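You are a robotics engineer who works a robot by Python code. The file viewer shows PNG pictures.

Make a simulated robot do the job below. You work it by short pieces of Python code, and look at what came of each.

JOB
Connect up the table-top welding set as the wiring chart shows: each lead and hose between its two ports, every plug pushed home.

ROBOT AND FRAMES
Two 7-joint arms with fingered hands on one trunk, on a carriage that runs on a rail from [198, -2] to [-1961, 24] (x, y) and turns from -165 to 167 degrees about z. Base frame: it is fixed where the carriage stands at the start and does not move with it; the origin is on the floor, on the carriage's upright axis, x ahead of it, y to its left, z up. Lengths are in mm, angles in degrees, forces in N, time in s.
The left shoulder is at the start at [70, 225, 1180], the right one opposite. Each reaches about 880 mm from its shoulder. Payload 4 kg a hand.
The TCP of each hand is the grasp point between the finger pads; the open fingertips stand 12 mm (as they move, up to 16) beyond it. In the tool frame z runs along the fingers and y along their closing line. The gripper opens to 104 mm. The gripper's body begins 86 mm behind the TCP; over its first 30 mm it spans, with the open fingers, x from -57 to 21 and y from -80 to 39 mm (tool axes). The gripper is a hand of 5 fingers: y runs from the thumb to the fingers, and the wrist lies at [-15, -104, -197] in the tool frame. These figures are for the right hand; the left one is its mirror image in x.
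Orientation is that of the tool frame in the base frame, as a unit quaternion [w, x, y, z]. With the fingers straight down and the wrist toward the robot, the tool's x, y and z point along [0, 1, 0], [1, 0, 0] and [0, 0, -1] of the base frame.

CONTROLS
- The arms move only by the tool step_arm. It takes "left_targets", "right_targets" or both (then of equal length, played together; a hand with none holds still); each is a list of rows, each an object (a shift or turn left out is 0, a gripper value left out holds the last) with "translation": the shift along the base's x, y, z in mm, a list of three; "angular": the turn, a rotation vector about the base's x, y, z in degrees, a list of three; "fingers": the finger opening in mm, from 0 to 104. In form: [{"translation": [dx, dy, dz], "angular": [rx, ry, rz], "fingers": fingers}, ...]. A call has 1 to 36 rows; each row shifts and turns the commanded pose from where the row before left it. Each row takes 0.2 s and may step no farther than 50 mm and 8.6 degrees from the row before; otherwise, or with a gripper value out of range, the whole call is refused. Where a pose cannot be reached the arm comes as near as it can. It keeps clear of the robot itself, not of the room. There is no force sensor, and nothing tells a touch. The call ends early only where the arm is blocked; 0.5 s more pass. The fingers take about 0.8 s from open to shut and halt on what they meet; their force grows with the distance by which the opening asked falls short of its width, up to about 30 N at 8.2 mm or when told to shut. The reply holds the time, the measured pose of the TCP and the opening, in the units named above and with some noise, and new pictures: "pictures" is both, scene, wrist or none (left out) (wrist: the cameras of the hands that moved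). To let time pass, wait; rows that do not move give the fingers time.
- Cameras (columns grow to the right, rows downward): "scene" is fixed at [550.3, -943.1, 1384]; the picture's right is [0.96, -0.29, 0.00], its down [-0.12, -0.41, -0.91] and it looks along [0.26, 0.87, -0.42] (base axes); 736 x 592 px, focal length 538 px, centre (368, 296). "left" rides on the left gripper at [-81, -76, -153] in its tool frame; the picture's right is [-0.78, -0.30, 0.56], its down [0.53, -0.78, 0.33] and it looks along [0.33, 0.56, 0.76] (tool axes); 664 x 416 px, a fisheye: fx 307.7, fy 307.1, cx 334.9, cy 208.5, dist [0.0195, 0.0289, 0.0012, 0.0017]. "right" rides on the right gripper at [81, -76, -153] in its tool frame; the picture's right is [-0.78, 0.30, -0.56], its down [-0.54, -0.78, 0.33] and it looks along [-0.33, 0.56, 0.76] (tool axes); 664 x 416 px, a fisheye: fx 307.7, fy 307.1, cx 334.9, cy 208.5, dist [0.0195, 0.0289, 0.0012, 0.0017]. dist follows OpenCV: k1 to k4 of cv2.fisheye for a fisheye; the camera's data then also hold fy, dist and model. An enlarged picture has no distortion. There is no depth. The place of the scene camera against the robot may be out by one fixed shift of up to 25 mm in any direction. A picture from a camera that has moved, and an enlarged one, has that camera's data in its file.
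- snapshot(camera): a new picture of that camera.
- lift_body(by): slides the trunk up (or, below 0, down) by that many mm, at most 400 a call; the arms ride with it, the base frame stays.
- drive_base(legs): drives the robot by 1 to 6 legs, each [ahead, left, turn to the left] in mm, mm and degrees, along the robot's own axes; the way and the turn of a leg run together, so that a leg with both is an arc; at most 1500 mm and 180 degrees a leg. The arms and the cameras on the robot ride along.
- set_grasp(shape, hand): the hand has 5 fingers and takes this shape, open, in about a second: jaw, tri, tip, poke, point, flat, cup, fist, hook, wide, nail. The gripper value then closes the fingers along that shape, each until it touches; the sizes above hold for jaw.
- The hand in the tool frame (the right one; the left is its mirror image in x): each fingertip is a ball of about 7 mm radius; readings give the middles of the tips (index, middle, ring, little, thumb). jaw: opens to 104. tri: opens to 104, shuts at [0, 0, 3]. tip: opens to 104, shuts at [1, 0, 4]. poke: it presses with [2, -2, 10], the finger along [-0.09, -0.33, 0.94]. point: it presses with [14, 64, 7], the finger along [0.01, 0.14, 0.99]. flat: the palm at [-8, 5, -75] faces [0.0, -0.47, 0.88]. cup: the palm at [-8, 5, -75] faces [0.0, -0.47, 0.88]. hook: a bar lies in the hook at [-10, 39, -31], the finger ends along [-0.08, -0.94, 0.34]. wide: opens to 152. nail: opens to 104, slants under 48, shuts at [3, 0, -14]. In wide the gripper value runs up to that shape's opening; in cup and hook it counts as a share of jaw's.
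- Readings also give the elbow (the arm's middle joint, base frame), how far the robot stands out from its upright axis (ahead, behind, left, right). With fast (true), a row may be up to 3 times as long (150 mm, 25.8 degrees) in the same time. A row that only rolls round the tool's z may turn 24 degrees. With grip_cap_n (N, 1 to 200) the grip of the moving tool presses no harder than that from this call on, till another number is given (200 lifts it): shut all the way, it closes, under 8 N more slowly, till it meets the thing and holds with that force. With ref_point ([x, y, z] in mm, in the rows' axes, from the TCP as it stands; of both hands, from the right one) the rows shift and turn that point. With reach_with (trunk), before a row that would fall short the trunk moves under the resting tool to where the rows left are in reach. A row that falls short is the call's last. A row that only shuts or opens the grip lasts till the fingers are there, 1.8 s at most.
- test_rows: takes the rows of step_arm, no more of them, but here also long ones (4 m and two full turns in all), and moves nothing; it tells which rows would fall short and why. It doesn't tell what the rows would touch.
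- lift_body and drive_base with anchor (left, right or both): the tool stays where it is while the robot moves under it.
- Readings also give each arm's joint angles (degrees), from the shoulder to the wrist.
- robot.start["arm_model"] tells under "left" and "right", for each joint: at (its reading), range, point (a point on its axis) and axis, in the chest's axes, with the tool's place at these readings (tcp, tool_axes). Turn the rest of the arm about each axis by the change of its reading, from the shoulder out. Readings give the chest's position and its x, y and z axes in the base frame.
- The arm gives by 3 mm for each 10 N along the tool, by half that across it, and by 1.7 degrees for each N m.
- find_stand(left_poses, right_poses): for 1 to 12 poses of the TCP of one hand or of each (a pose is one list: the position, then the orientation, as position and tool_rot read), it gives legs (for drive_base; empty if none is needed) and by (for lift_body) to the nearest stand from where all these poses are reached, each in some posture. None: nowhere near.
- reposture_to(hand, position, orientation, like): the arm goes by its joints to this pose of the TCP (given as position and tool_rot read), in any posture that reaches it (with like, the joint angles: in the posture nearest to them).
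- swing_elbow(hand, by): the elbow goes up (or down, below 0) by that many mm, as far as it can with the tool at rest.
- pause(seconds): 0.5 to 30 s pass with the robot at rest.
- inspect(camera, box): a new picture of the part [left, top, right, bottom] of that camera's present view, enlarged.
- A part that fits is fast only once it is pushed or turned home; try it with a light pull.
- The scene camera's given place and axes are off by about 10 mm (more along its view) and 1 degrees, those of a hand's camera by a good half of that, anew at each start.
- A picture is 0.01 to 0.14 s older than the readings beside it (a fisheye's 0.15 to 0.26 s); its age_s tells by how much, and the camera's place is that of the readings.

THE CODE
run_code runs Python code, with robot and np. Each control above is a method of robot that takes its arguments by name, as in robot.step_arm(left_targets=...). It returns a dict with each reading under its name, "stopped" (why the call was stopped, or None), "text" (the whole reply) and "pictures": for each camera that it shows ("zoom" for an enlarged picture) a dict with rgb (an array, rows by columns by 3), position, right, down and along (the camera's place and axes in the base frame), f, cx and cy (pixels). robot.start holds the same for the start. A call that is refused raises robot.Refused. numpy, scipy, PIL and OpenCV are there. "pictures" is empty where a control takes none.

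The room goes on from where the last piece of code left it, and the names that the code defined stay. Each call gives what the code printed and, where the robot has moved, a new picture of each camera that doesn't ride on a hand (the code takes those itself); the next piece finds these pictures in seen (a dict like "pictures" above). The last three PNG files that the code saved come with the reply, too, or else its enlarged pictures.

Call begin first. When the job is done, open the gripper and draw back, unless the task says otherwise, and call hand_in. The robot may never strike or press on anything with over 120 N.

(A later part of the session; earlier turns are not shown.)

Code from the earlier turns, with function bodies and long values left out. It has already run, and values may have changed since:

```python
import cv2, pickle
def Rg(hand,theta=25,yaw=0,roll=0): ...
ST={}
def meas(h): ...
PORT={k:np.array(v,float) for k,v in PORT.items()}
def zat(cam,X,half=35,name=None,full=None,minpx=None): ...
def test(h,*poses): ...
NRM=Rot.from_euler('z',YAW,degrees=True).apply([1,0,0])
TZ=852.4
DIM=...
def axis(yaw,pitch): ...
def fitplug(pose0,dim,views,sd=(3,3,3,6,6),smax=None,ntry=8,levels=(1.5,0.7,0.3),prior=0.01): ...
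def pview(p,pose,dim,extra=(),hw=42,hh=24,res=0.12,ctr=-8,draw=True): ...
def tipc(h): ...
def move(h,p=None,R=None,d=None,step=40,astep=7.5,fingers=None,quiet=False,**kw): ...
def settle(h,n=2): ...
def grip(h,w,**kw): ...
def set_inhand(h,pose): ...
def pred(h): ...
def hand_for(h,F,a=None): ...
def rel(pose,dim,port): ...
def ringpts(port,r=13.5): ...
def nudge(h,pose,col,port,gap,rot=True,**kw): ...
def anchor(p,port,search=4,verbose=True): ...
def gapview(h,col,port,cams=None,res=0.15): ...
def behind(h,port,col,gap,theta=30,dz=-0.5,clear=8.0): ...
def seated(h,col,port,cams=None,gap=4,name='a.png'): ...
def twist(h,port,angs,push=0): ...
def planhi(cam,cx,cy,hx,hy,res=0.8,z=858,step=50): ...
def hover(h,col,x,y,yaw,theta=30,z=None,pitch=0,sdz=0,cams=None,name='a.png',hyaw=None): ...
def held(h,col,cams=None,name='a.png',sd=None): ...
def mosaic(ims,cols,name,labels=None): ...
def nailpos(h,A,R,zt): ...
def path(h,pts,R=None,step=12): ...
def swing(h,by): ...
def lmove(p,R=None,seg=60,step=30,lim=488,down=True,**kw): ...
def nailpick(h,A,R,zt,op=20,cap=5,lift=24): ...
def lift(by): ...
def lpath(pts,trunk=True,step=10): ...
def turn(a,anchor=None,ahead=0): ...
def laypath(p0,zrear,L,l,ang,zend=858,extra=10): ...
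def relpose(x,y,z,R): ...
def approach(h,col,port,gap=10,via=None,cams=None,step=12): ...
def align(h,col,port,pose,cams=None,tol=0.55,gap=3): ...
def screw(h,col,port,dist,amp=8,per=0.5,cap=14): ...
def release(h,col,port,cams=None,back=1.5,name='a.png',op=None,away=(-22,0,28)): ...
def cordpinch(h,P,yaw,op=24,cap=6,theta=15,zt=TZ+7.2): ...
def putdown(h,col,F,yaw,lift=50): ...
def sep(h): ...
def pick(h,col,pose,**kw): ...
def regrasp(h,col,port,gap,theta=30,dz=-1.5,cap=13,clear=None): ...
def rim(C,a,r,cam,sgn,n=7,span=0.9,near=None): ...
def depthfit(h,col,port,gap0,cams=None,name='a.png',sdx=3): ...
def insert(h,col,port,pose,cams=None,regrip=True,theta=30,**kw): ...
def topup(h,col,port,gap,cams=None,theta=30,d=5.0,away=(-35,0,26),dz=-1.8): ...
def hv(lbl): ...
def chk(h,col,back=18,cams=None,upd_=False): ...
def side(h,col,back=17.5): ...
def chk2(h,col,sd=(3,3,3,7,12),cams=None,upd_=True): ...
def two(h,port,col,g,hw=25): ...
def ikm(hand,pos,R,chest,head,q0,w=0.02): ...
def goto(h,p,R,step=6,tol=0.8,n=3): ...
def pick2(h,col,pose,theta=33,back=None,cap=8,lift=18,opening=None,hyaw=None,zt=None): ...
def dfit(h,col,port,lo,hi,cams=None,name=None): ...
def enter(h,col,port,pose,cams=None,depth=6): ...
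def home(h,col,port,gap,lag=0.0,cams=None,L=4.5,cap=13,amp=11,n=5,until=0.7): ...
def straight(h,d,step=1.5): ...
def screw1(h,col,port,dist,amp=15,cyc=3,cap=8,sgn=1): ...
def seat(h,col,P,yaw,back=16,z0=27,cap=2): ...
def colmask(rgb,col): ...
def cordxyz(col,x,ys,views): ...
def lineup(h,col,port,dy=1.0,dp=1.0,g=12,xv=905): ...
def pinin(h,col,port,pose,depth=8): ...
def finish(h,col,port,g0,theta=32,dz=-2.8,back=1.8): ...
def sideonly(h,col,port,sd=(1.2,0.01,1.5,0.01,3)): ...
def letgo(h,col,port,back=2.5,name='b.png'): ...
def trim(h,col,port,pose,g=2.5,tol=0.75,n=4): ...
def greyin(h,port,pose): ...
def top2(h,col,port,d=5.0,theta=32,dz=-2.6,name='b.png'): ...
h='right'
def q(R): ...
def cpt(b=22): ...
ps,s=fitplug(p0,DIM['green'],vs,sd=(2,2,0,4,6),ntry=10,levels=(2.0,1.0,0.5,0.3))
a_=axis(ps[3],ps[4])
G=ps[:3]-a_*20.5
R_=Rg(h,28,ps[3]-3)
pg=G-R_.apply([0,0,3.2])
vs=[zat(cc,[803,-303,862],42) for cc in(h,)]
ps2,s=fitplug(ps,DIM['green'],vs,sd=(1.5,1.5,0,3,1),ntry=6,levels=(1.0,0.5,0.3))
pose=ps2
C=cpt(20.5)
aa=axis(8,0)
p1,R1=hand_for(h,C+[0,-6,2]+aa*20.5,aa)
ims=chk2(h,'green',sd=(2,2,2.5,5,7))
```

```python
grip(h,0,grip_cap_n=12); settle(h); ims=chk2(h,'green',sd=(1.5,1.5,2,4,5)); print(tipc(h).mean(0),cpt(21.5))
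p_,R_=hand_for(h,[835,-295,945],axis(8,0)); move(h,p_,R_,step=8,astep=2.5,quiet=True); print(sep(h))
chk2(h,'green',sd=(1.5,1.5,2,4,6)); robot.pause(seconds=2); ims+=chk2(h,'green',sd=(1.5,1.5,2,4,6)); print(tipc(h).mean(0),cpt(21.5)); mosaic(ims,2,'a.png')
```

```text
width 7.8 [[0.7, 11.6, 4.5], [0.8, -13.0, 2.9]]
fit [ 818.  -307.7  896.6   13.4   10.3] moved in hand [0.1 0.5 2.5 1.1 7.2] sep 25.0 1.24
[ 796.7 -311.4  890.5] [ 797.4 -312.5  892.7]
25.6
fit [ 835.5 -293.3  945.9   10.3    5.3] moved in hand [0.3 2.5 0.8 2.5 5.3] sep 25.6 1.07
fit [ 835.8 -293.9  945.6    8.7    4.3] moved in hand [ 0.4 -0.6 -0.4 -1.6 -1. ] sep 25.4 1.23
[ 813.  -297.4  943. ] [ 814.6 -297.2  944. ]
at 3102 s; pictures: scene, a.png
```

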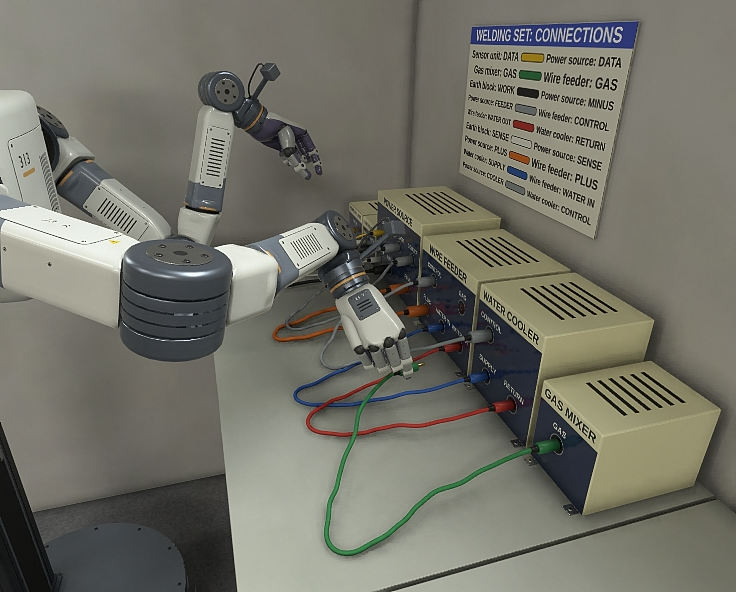

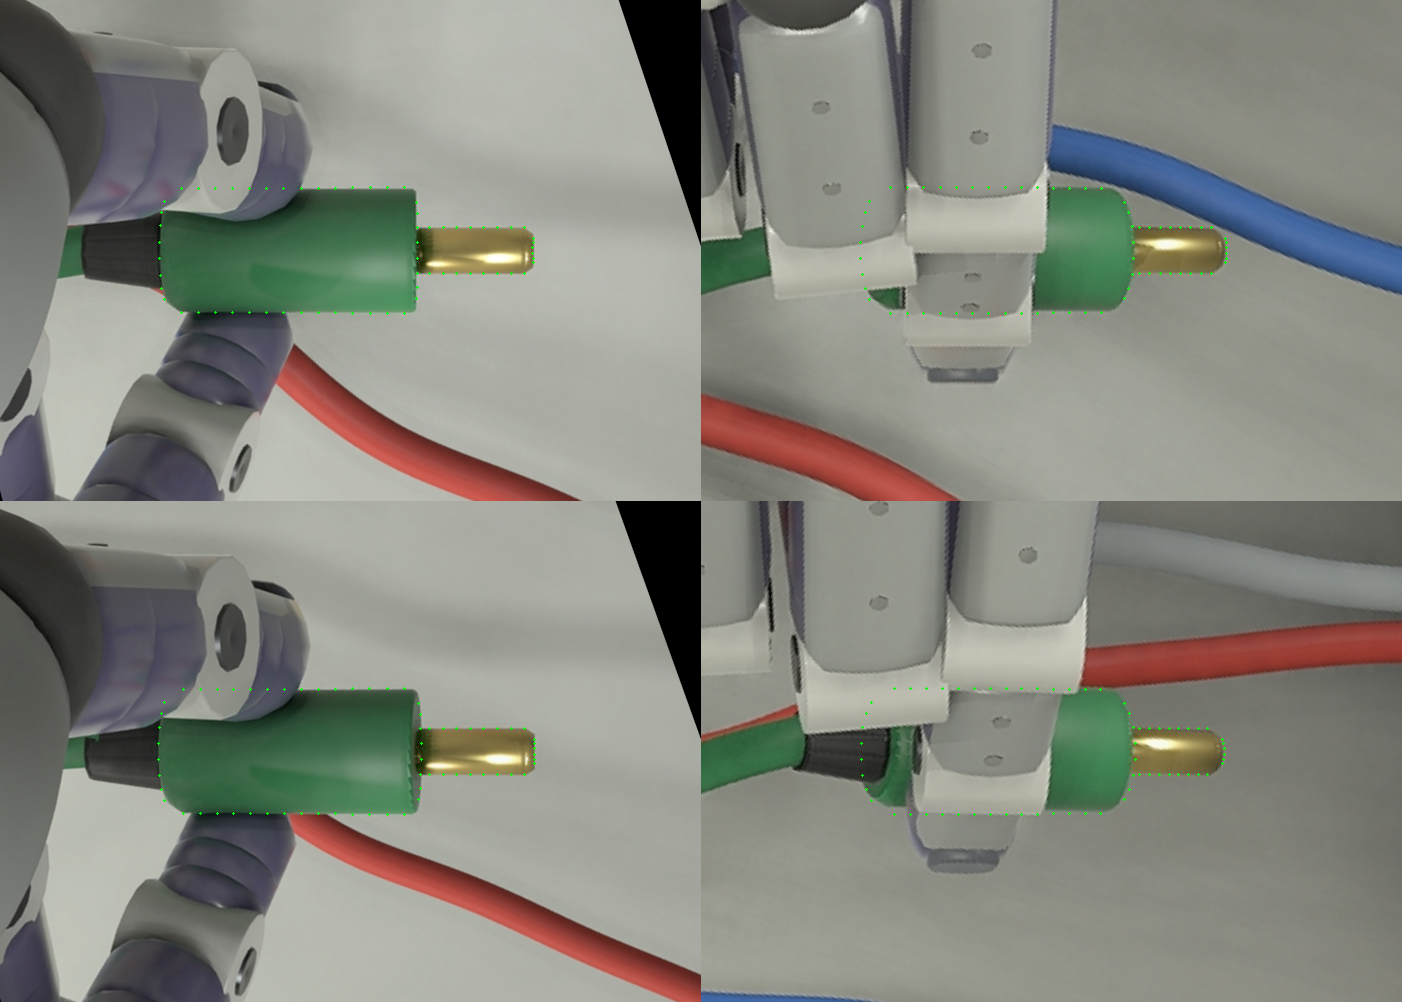

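```python
port='wf_gas'
p_,R_=hand_for(h,[860,-265,970],axis(5,0)); p2,R2=hand_for(h,PORT[port]-NRM*45+[0,0,2],axis(1,0)); print(test(h,(p_,R_),(p2,R2),(p2+[45,0,0],R2)))
move(h,p_,R_,step=9,astep=2.5,quiet=True); move(h,p2,R2,step=9,astep=2.5,quiet=True); print(sep(h))
ims=chk2(h,'green',sd=(2,2,2.5,4,9)); print(tipc(h).mean(0),cpt(21.5),meas(h)[1].apply([0,0,1]),ST['right_joint angles']); mosaic(ims,2,'a.png')
```

```text
every row is in reach
25.8
fit [ 919.4 -183.9  977.7    0.4   13.9] moved in hand [-2.4 -2.9  5.  -0.9 13.6] sep 25.8 0.87
[ 898.1 -181.2  971.7] [ 898.5 -184.   972.6] [ 0.3 -0.1 -1. ] [86.0, 6.2, -96.2, 52.4, -126.8, 102.2, -37.0]
at 3108 s; pictures: scene, a.png
```

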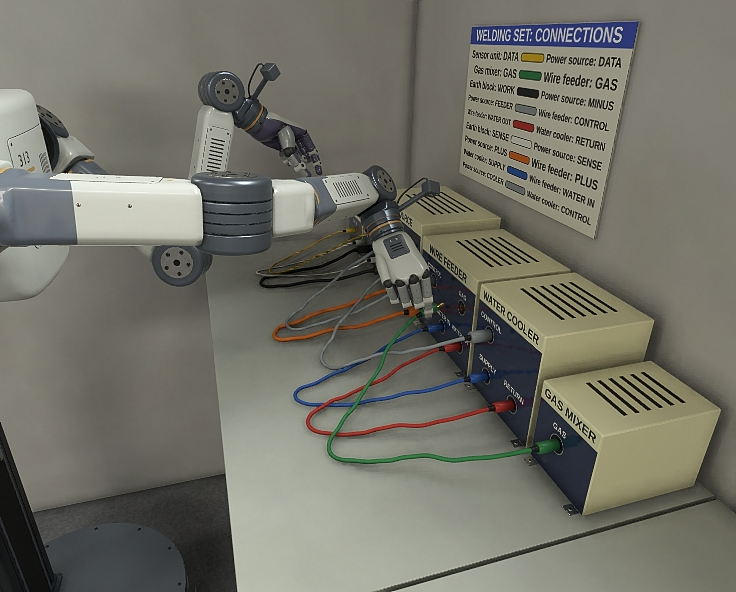

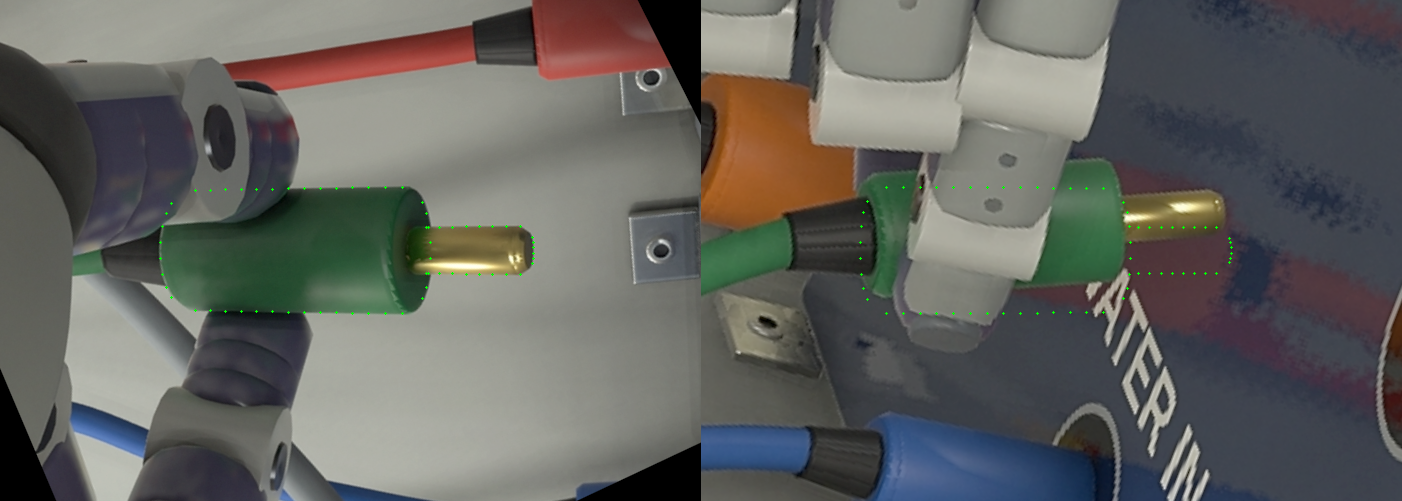

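```python
c=pred(h); set_inhand(h,c+np.array([-0.5,2,4,0,6]))
ims=chk2(h,'green',sd=(1.5,1.5,2,3,5)); print(tipc(h).mean(0),cpt(21.5))
ims+=chk2(h,'green',sd=(1,1,1.5,2,4)); print(tipc(h).mean(0),cpt(21.5)); mosaic(ims,2,'a.png')
```

```text
fit [ 916.8 -182.2  984.4    1.1   29. ] moved in hand [-2.1 -0.3  2.6  0.8  9.1] sep 25.8 1.05
[ 898.1 -181.2  971.8] [ 898.  -182.6  974. ]
fit [ 915.9 -182.2  985.6    1.9   34.2] moved in hand [-0.9  0.   1.2  0.8  5.1] sep 25.7 1.06
[ 898.7 -181.3  972.1] [ 898.1 -182.8  973.5]
at 3117 s; pictures: scene, a.png
```

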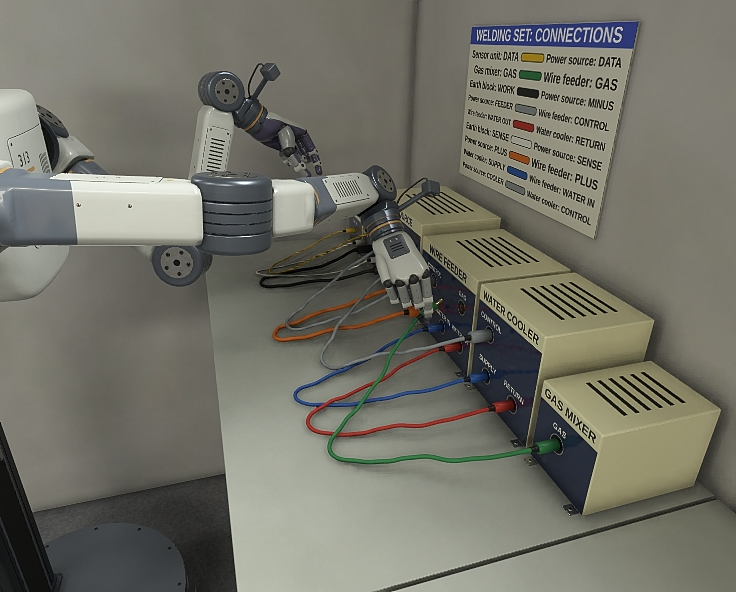

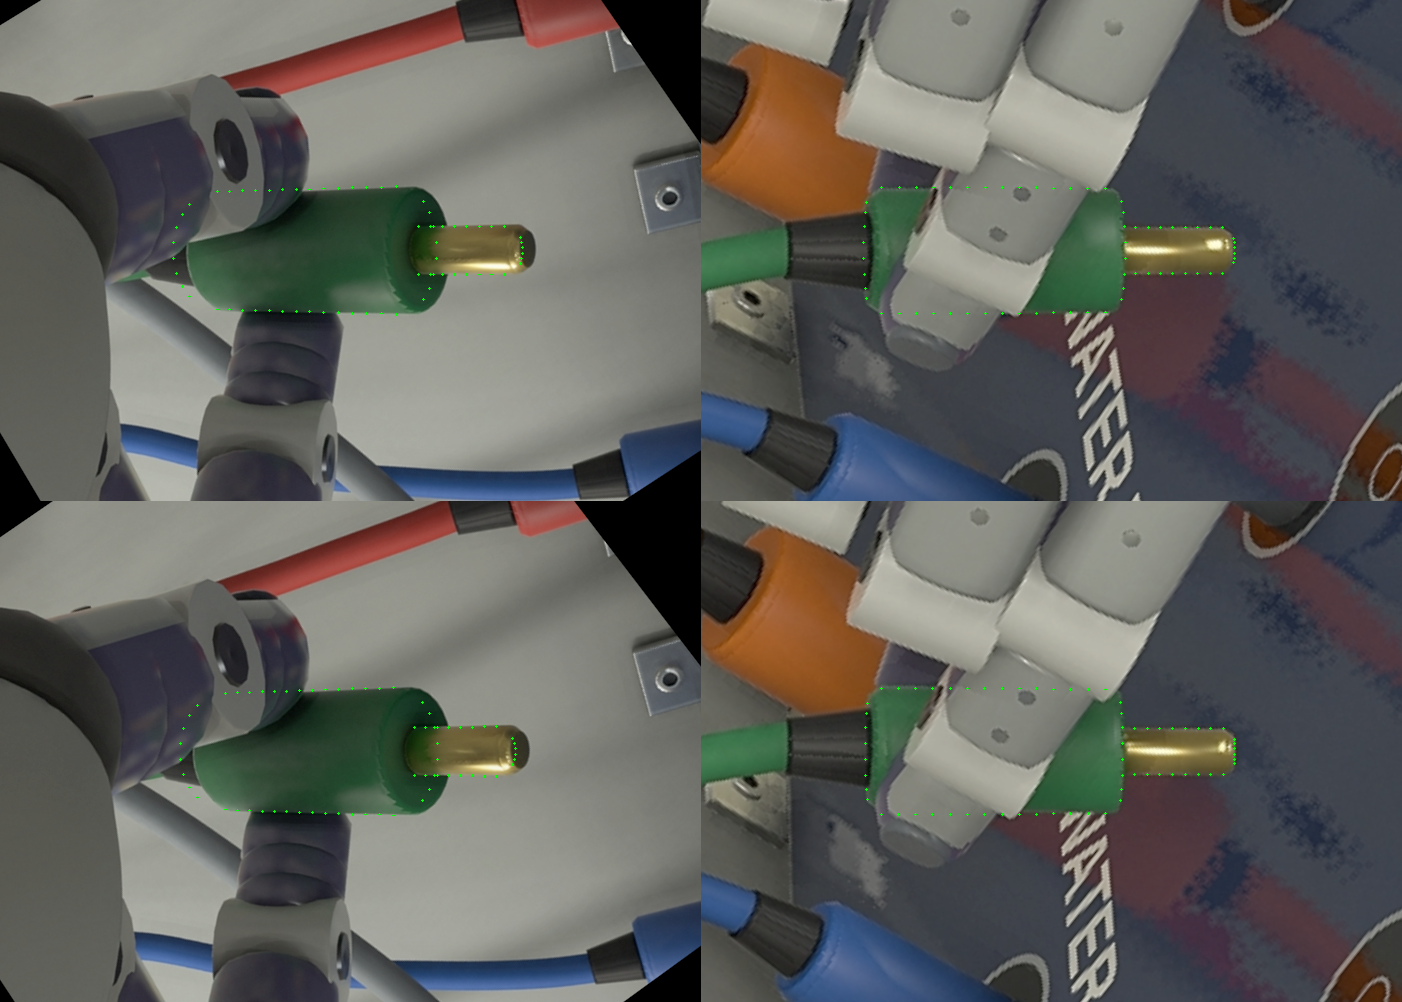

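```python
def tipto(P,R,**kw): return move(h,np.array(P,float)-R.apply([0,0,3.2]),R,quiet=True,**kw)
tipto([850,-255,962],Rg(h,12,10),step=12,astep=4); print(sep(h))
tipto([806,-308,905],Rg(h,3,45),step=10,astep=5); print(sep(h))
tipto([802,-310,884],Rg(h,0,54),step=6,astep=4); settle(h); print(sep(h),tipc(h).mean(0))
v=zat(h,tipc(h).mean(0),45); v2=zat('scene',tipc(h).mean(0),45); mosaic([cv2.resize(x['rgb'],(600,600)) for x in(v,v2)],2,'a.png')
```

```text
25.1
25.1
24.7 [ 800.  -309.6  882. ]
at 3124 s; pictures: scene, a.png
```

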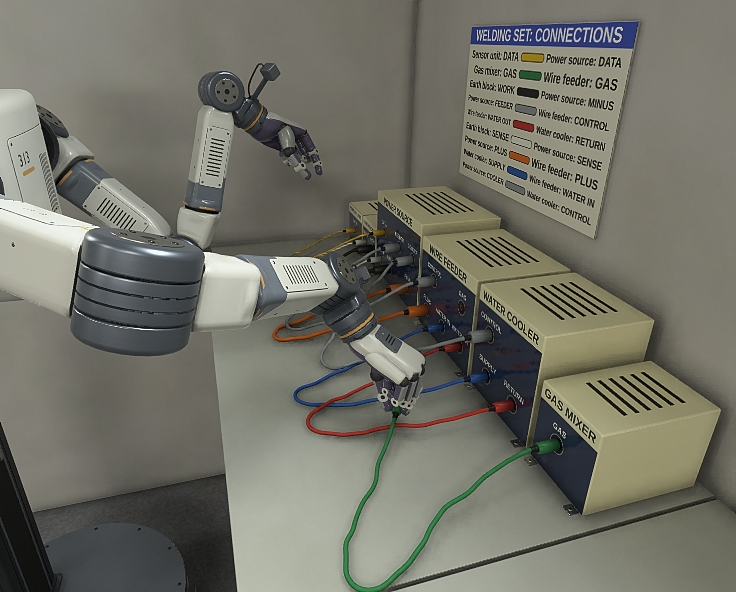

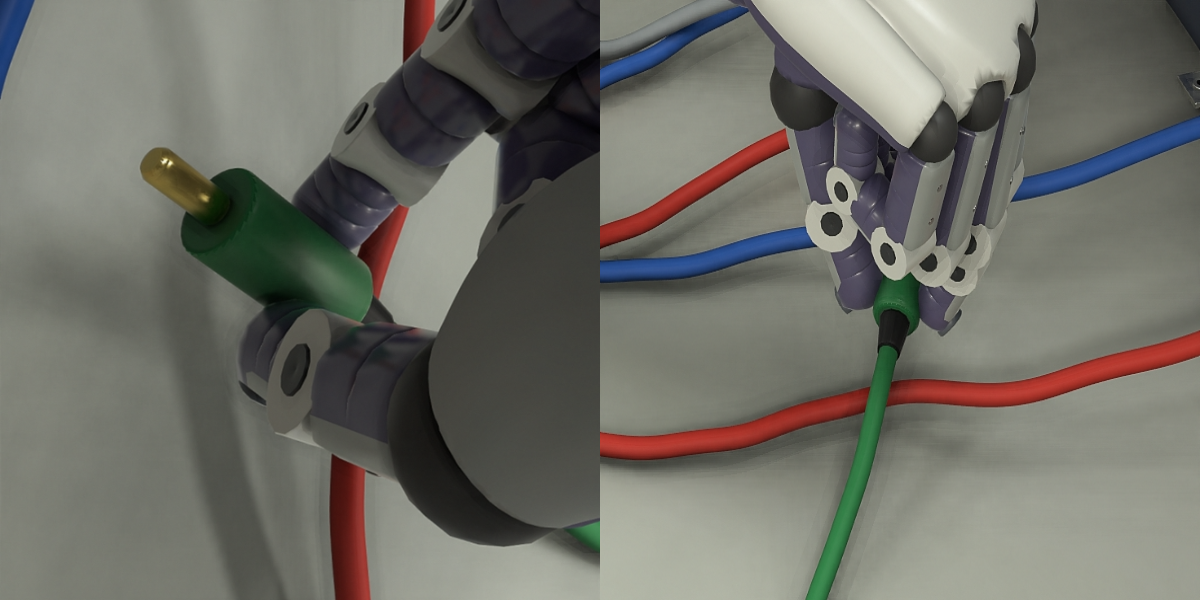

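```python
t_=tipc(h).mean(0); aa=axis(58,20); set_inhand(h,np.r_[t_+[0,0,1.5]+aa*21.5,58,20])
ims=chk2(h,'green',sd=(2,2,2,5,8)); print(tipc(h),cpt(21.5)); mosaic(ims,2,'a.png')
vs=[zat('scene',[795,-325,865],50),zat(h,[795,-325,865],50)]
for x in (770,775,780,785,800,805,810): print(x,cordxyz('red',x,(-350,-295),vs))
```

```text
fit [ 812.  -291.7  889.7   56.7   14.2] moved in hand [ 1.3  0.7 -1.1 -1.3 -5.8] sep 24.7 0.97
[[ 810.  -316.7  881.3]
 [ 790.  -302.3  882.7]] [ 800.6 -309.1  884.4]
770 (array([ 770., -322.,   12.]), np.float64(146.1737285584677))
775 (array([ 775., -350.,    1.]), np.float64(0.0))
780 (array([ 780., -350.,    1.]), np.float64(0.0))
785 (array([ 785., -350.,    1.]), np.float64(0.0))
800 (array([ 800. , -333. ,   19.5]), np.float64(60.0))
805 (array([ 805. , -334.5,   19. ]), np.float64(184.7999725341797))
810 (array([ 810., -339.,   21.]), np.float64(112.68839263916016))
at 3124 s; pictures: scene, a.png
```

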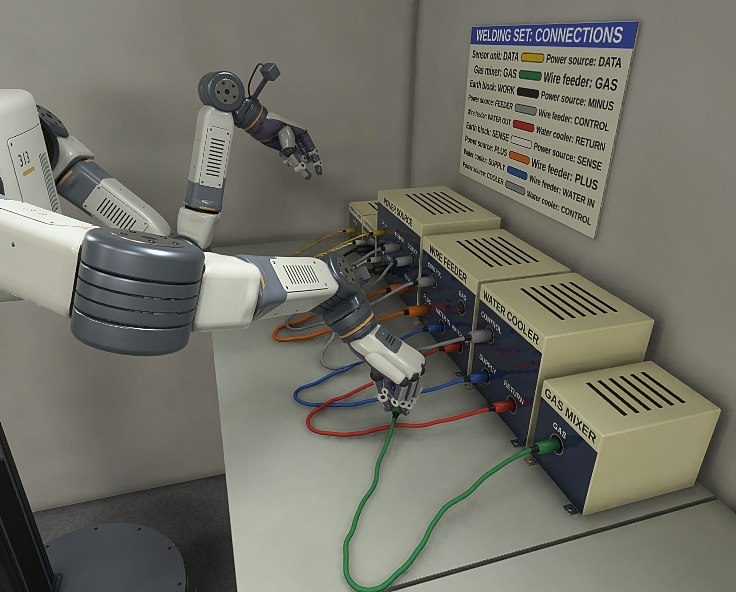

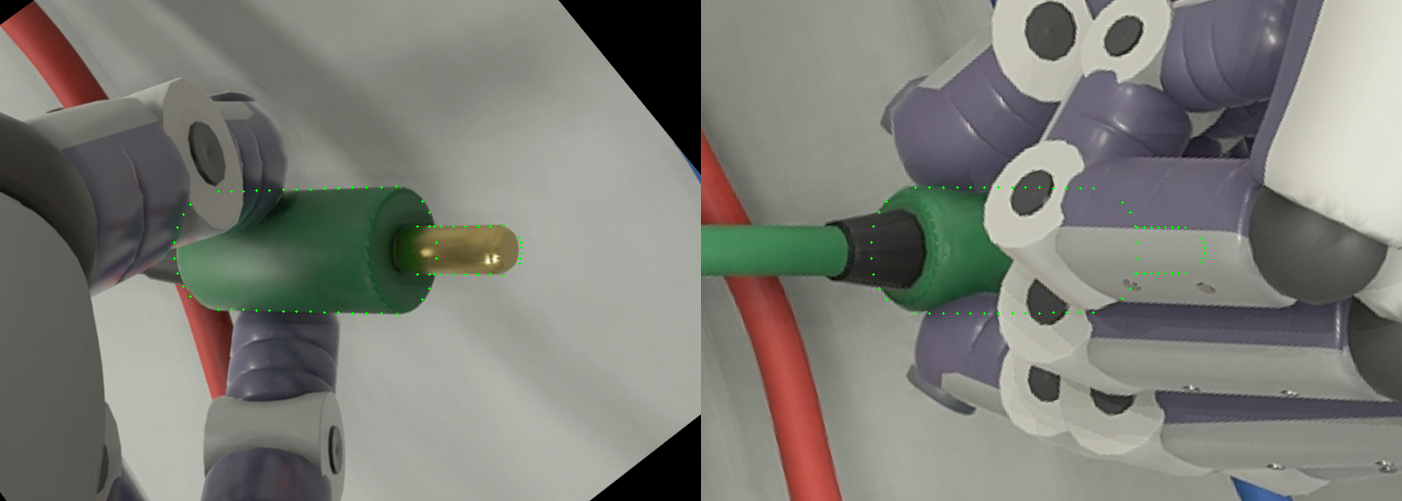

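```python
a_=axis(56.7,0); straight(h,-a_*8,3); t_=tipc(h).mean(0)
straight(h,[0,0,TZ+11.5-t_[2]],2.5); grip(h,0,grip_cap_n=2); straight(h,[0,0,-2],1); grip(h,20); settle(h); print(tipc(h))
move(h,d=[0,0,20],step=6,quiet=True)
R_=Rg(h,28,58); tipto([796,-315,TZ+29],R_,step=6,astep=4,fingers=22); settle(h)
vs=[zat(cc,[803,-306,862],42) for cc in(h,)]
ps2,s=fitplug(np.array([808,-296,TZ+7.5,58,-5.]),DIM['green'],vs,sd=(3,3,0,5,1.5),ntry=8,levels=(2,1.0,0.5,0.3)); print(ps2,s,ST['right_joint angles'])
mosaic([pview(v,ps2,DIM['green'],hh=30) for v in vs],1,'a.png')
```

```text
moved [-4.7 -6.9  1. ] sep 24.7
moved [  1.9   2.  -19.2] sep 24.7
width 9.5 [[0.5, 11.2, 4.2], [-0.4, -14.9, 2.8]]
moved [-0.2 -1.4 -2.3] sep 21.9
width 21.1 [[0.2, 17.1, 3.8], [0.1, -17.7, 3.1]]
[[ 811.3 -327.2  861.9]
 [ 783.  -306.9  862.4]]
[ 807.5 -294.1  859.9   61.4   -4.7] 1.3370215774112335 [75.2, 60.6, -100.9, 100.7, -147.4, 40.0, -70.5]
at 3139 s; pictures: scene, a.png
```

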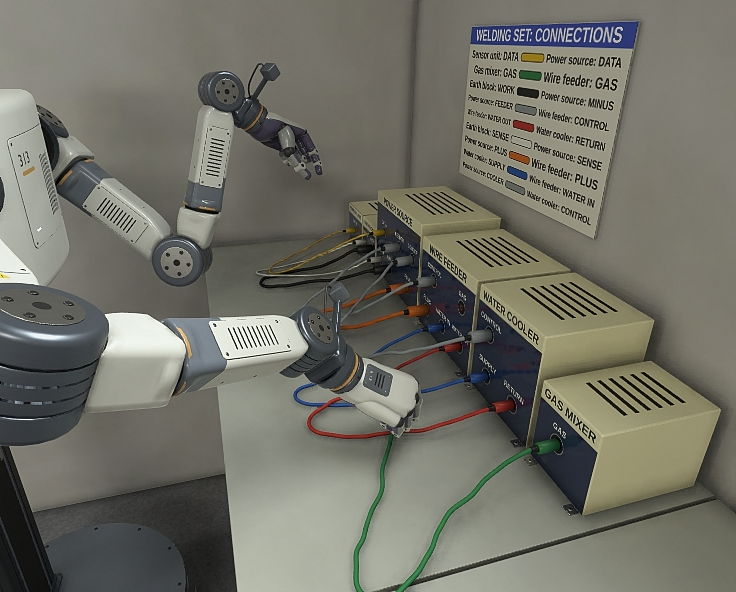

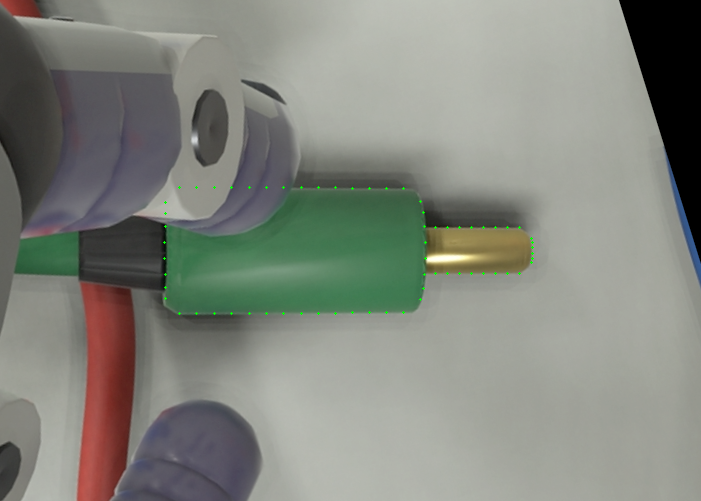

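```python
pose=ps2; ok=pick2(h,'green',pose,theta=33,back=21,cap=7,opening=22,lift=22,hyaw=60,zt=TZ+5.8)
straight(h,[0,0,6],3); C=cpt(21); aa=axis(8,0)
p1,R1=hand_for(h,C+[0,-6,2]+aa*21,aa); move(h,p1,R1,step=4,astep=3,quiet=True); print(sep(h),ST['right_joint angles'])
ims=chk2(h,'green',sd=(2,2,2.5,5,7)); print(tipc(h).mean(0),cpt(21)); mosaic(ims,2,'a.png')
```

```text
at grasp, err [ 0.4 -2.   2.1]
width 19.9 [[1.1, 16.0, 4.4], [0.7, -18.2, 3.0]]
width 9.9 [[0.9, 10.8, 4.4], [1.4, -13.8, 2.9]]
lifted; sep 25.6 True
moved [-0.4 -0.2  4.6] sep 25.6
24.9 [64.0, 46.2, -88.9, 102.3, -161.4, 89.0, -21.3]
fit [ 819.2 -313.3  890.3   14.4    3.4] moved in hand [0.1 2.5 0.7 6.5 3.5] sep 24.9 1.15
[ 799.3 -318.5  886.9] [ 798.9 -318.5  889. ]
at 3161 s; pictures: scene, a.png
```

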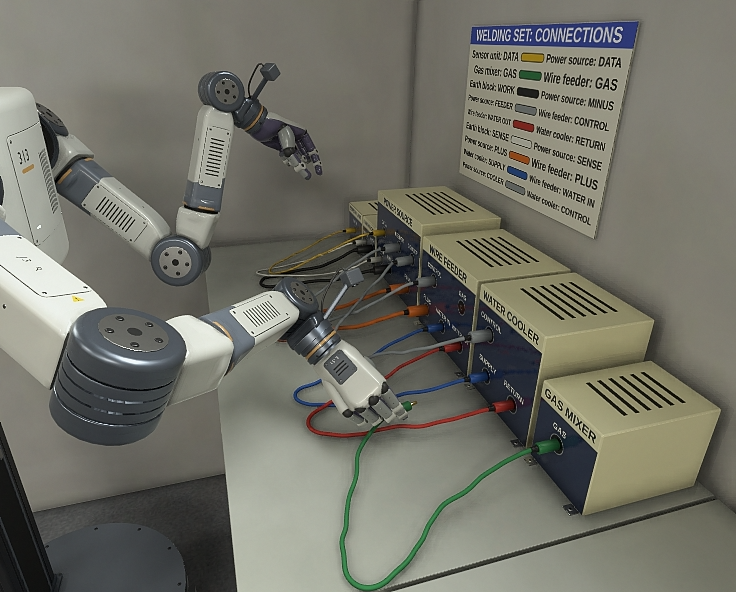

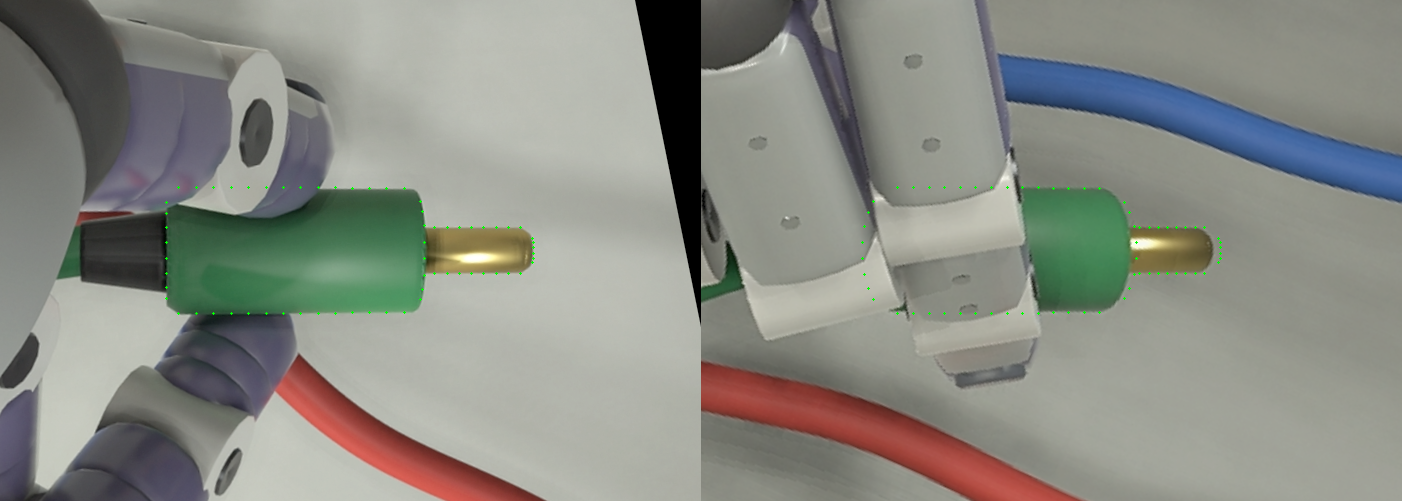

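```python
ims=[]
for cap in (13,20):
    grip(h,0,grip_cap_n=cap); settle(h); ims+=chk2(h,'green',sd=(1.5,1.5,2,4,6)); print(cap,tipc(h).mean(0),cpt(21),ST['right_width'])
mosaic(ims,2,'a.png')
```

```text
width 7.2 [[1.4, 11.8, 5.3], [1.7, -12.8, 2.7]]
fit [ 819.3 -313.8  891.7   11.7    7.3] moved in hand [ 0.1 -0.7  1.4 -3.   3.9] sep 24.4 1.17
13 [ 800.3 -317.8  887.2] [ 798.9 -318.1  889.1] 6.0
width 7.8 [[0.7, 10.8, 4.3], [1.2, -13.1, 3.0]]
fit [ 819.  -313.7  893.2   11.3   10.5] moved in hand [-0.3  0.2  1.5 -0.4  3.1] sep 25.2 1.12
20 [ 799.3 -318.   887.8] [ 798.8 -317.8  889.4] 7.8
at 3170 s; pictures: scene, a.png
```

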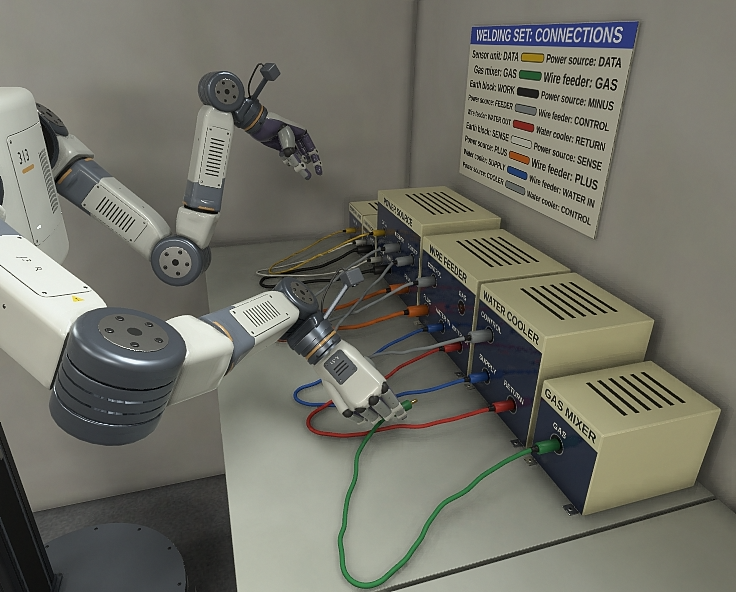

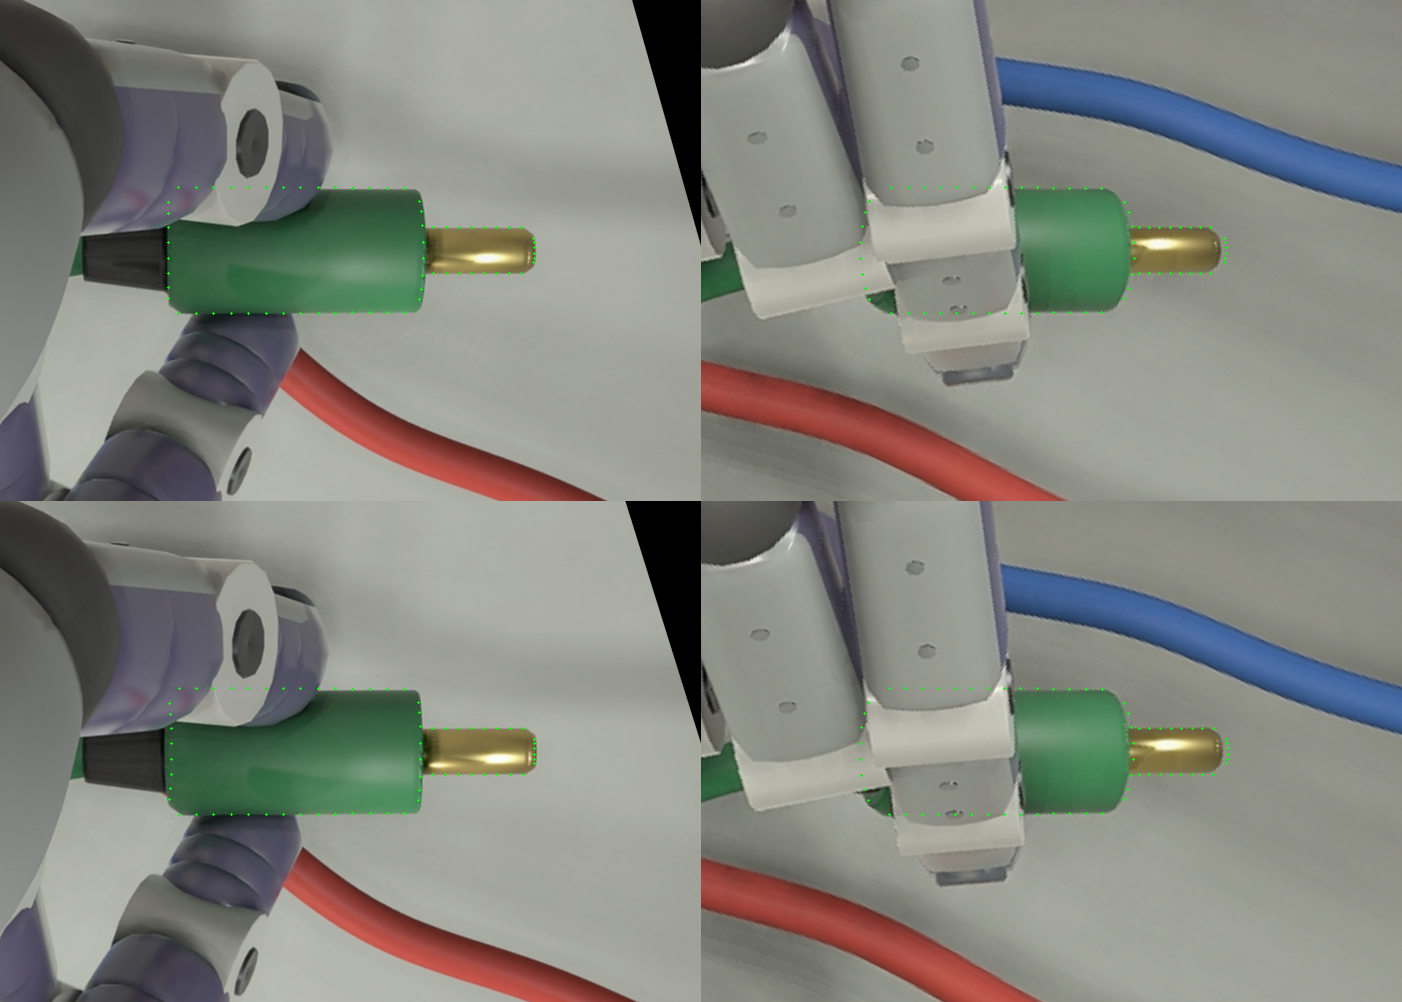

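```python
for k in range(2):
    robot.pause(seconds=3); ims=chk2(h,'green',sd=(1,1,1.5,3,5)); print(ST['t'],tipc(h).mean(0),cpt(21),ST['right_width'])
```

```text
fit [ 818.8 -313.7  893.2   11.3   10.2] moved in hand [-0.2 -0.  -0.1  0.  -0.2] sep 25.2 1.13
3173.3 [ 799.3 -318.   887.8] [ 798.6 -317.8  889.4] 7.8
fit [ 819.  -313.7  893.2   11.3   10.5] moved in hand [ 0.1  0.   0.1 -0.   0.2] sep 25.2 1.13
3176.9 [ 799.3 -318.   887.8] [ 798.7 -317.8  889.4] 7.8
at 3177 s; pictures: scene, 5679_zoom.png, 5683_zoom.png, 5685_zoom.png
```

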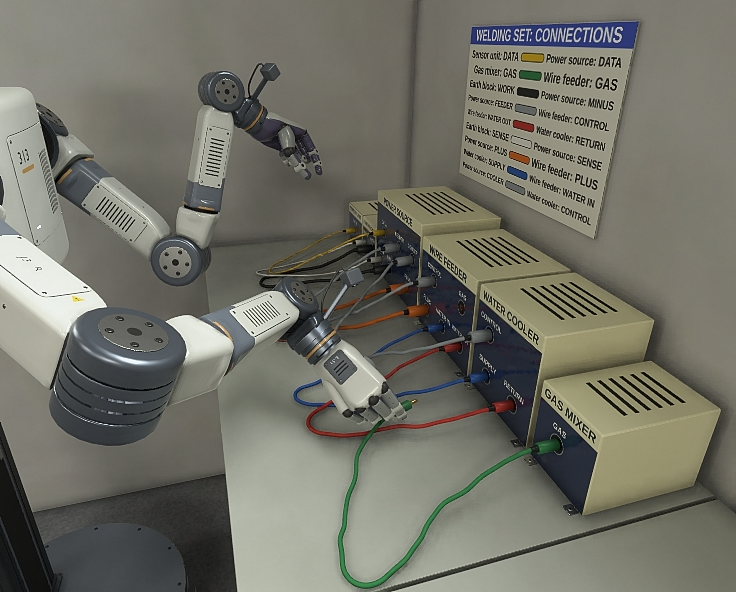

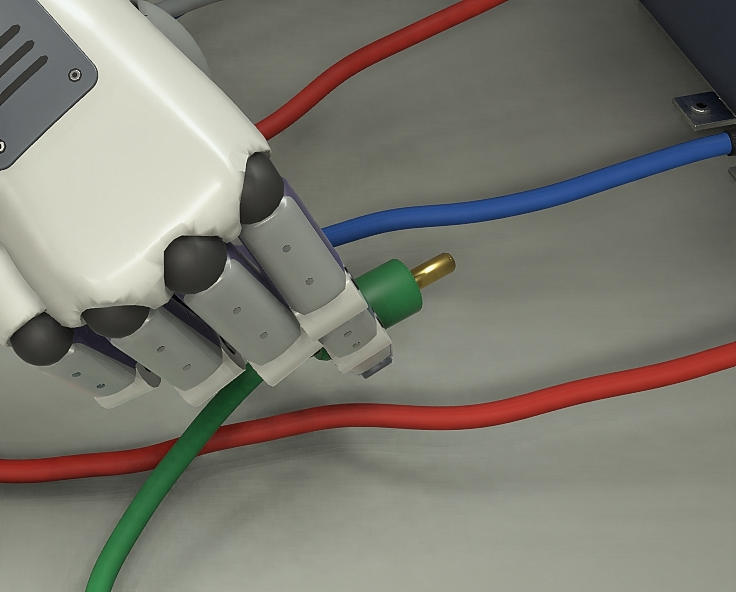

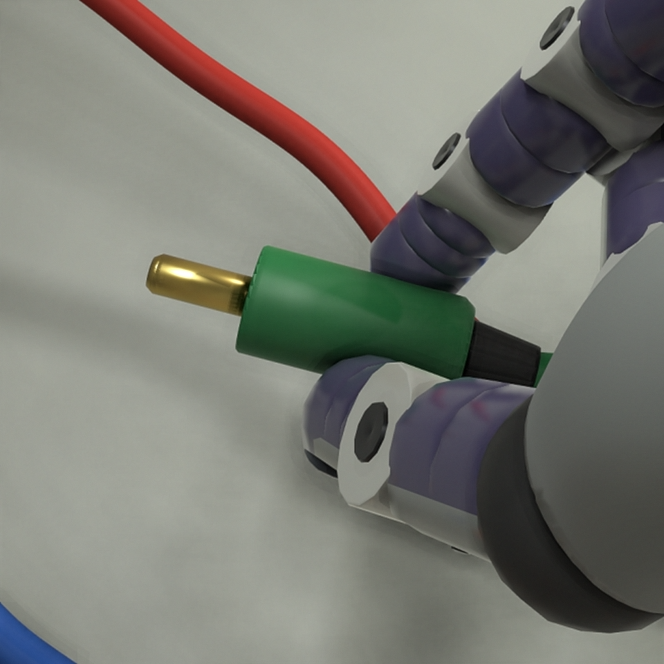

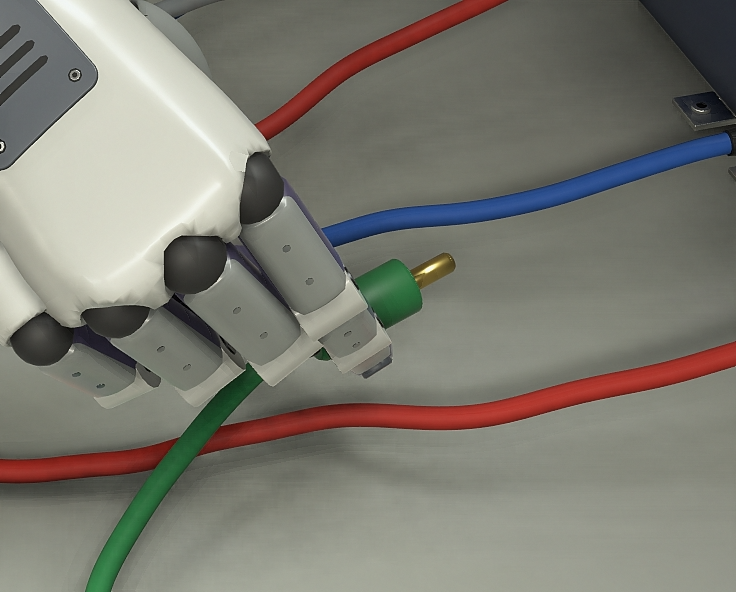

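```python
p1,R1=hand_for(h,[835,-298,945],axis(8,3)); p_,R_=hand_for(h,[860,-265,970],axis(5,0)); p2,R2=hand_for(h,PORT[port]-NRM*42+[0,0,0],axis(1,-2))
move(h,p1,R1,step=10,astep=3,quiet=True); move(h,p_,R_,step=10,astep=3,quiet=True); move(h,p2,R2,step=10,astep=3,quiet=True); print(sep(h))
ims=chk2(h,'green',sd=(2,2,2.5,4,9)); print(ST['t'],tipc(h).mean(0),cpt(21),meas(h)[1].apply([0,0,1]))
ims+=chk2(h,'green',sd=(1.2,1.2,2,3,6)); print(ST['t'],tipc(h).mean(0),cpt(21)); mosaic(ims,2,'a.png')
```

```text
23.299999999999997
fit [ 921.9 -180.5  976.2    0.    12.2] moved in hand [-0.5 -0.1  5.4 -1.3 14. ] sep 23.3 1.05
3183.4 [ 901.8 -180.7  969.4] [ 901.3 -180.5  971.7] [ 0.4 -0.  -0.9]
fit [ 921.2 -180.5  978.7   -0.2   18.9] moved in hand [-0.7  0.1  2.5 -0.2  6.6] sep 23.3 1.1
3187.9 [ 901.8 -180.8  969.4] [ 901.3 -180.4  971.9]
at 3189 s; pictures: scene, a.png
```

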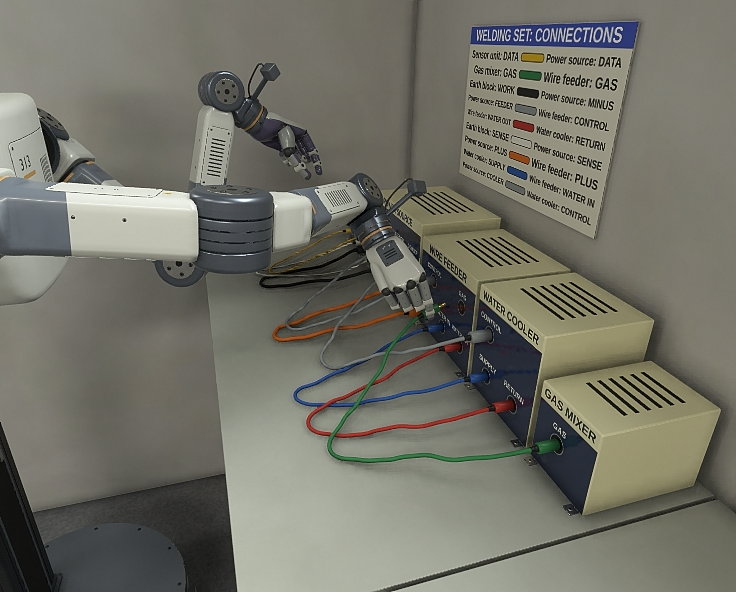

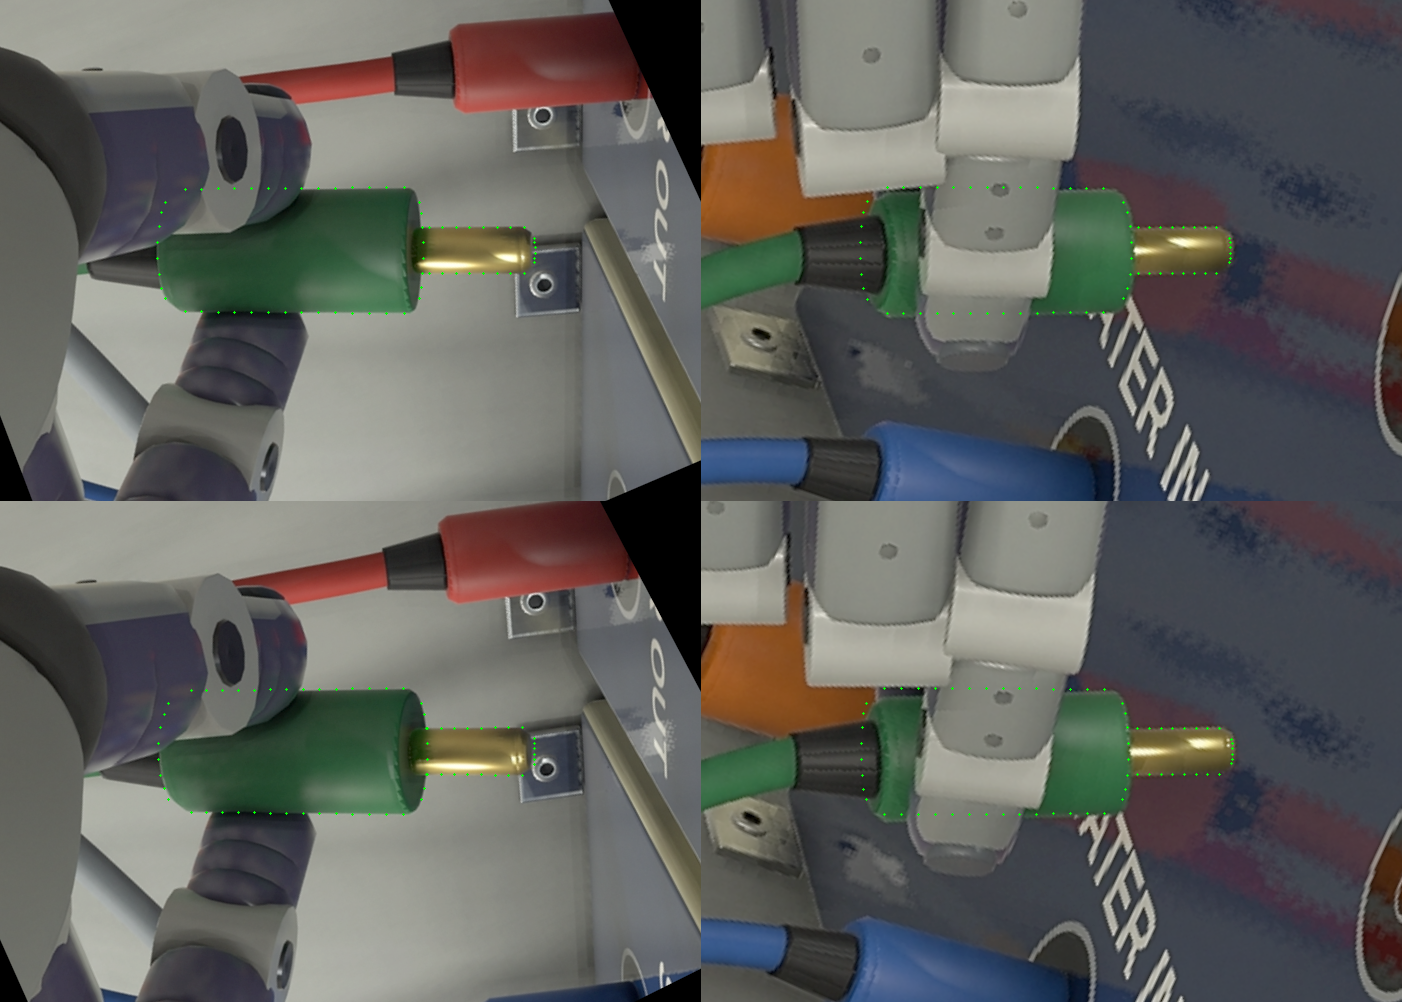

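```python
tipto([850,-255,962],Rg(h,14,10),step=14,astep=5); print(sep(h))
tipto([806,-308,905],Rg(h,3,45),step=12,astep=6); print(sep(h))
tipto([799,-314,882],Rg(h,0,54),step=6,astep=4); settle(h); print(sep(h),tipc(h).mean(0))
t_=tipc(h).mean(0); straight(h,[797-t_[0],-316-t_[1],TZ+11.5-t_[2]],2.5); grip(h,0,grip_cap_n=2); straight(h,[0,0,-2],1); grip(h,20); settle(h); print(tipc(h))
move(h,d=[0,0,20],step=6,quiet=True)
R_=Rg(h,28,58); tipto([790,-325,TZ+60],R_,step=8,astep=4,fingers=22); settle(h)
vs=[zat(cc,[803,-306,862],42) for cc in(h,)]
ps2,s=fitplug(np.array([808,-294,TZ+7.5,60,-5.]),DIM['green'],vs,sd=(3,3,0,5,1.5),ntry=8,levels=(2,1.0,0.5,0.3)); print(ps2,s,ST['right_joint angles'])
mosaic([pview(v,ps2,DIM['green'],hh=30) for v in vs],1,'a.png')
```

```text
23.299999999999997
23.299999999999997
24.4 [ 800.1 -311.4  881.3]
moved [ -2.5  -5.1 -18.5] sep 23.9
width 8.1 [[0.4, 12.2, 4.1], [0.4, -13.0, 3.0]]
moved [-0.3 -0.1 -0.7] sep 26.0
width 21.7 [[0.0, 16.4, 3.6], [-0.7, -17.7, 2.6]]
[[ 810.2 -327.3  862.7]
 [ 782.1 -308.   863.3]]
[ 804.5 -294.6  859.9   61.6   -6.1] 1.380968262571791 [78.9, 64.1, -99.1, 104.4, -140.5, 43.1, -76.5]
at 3208 s; pictures: scene, a.png
```

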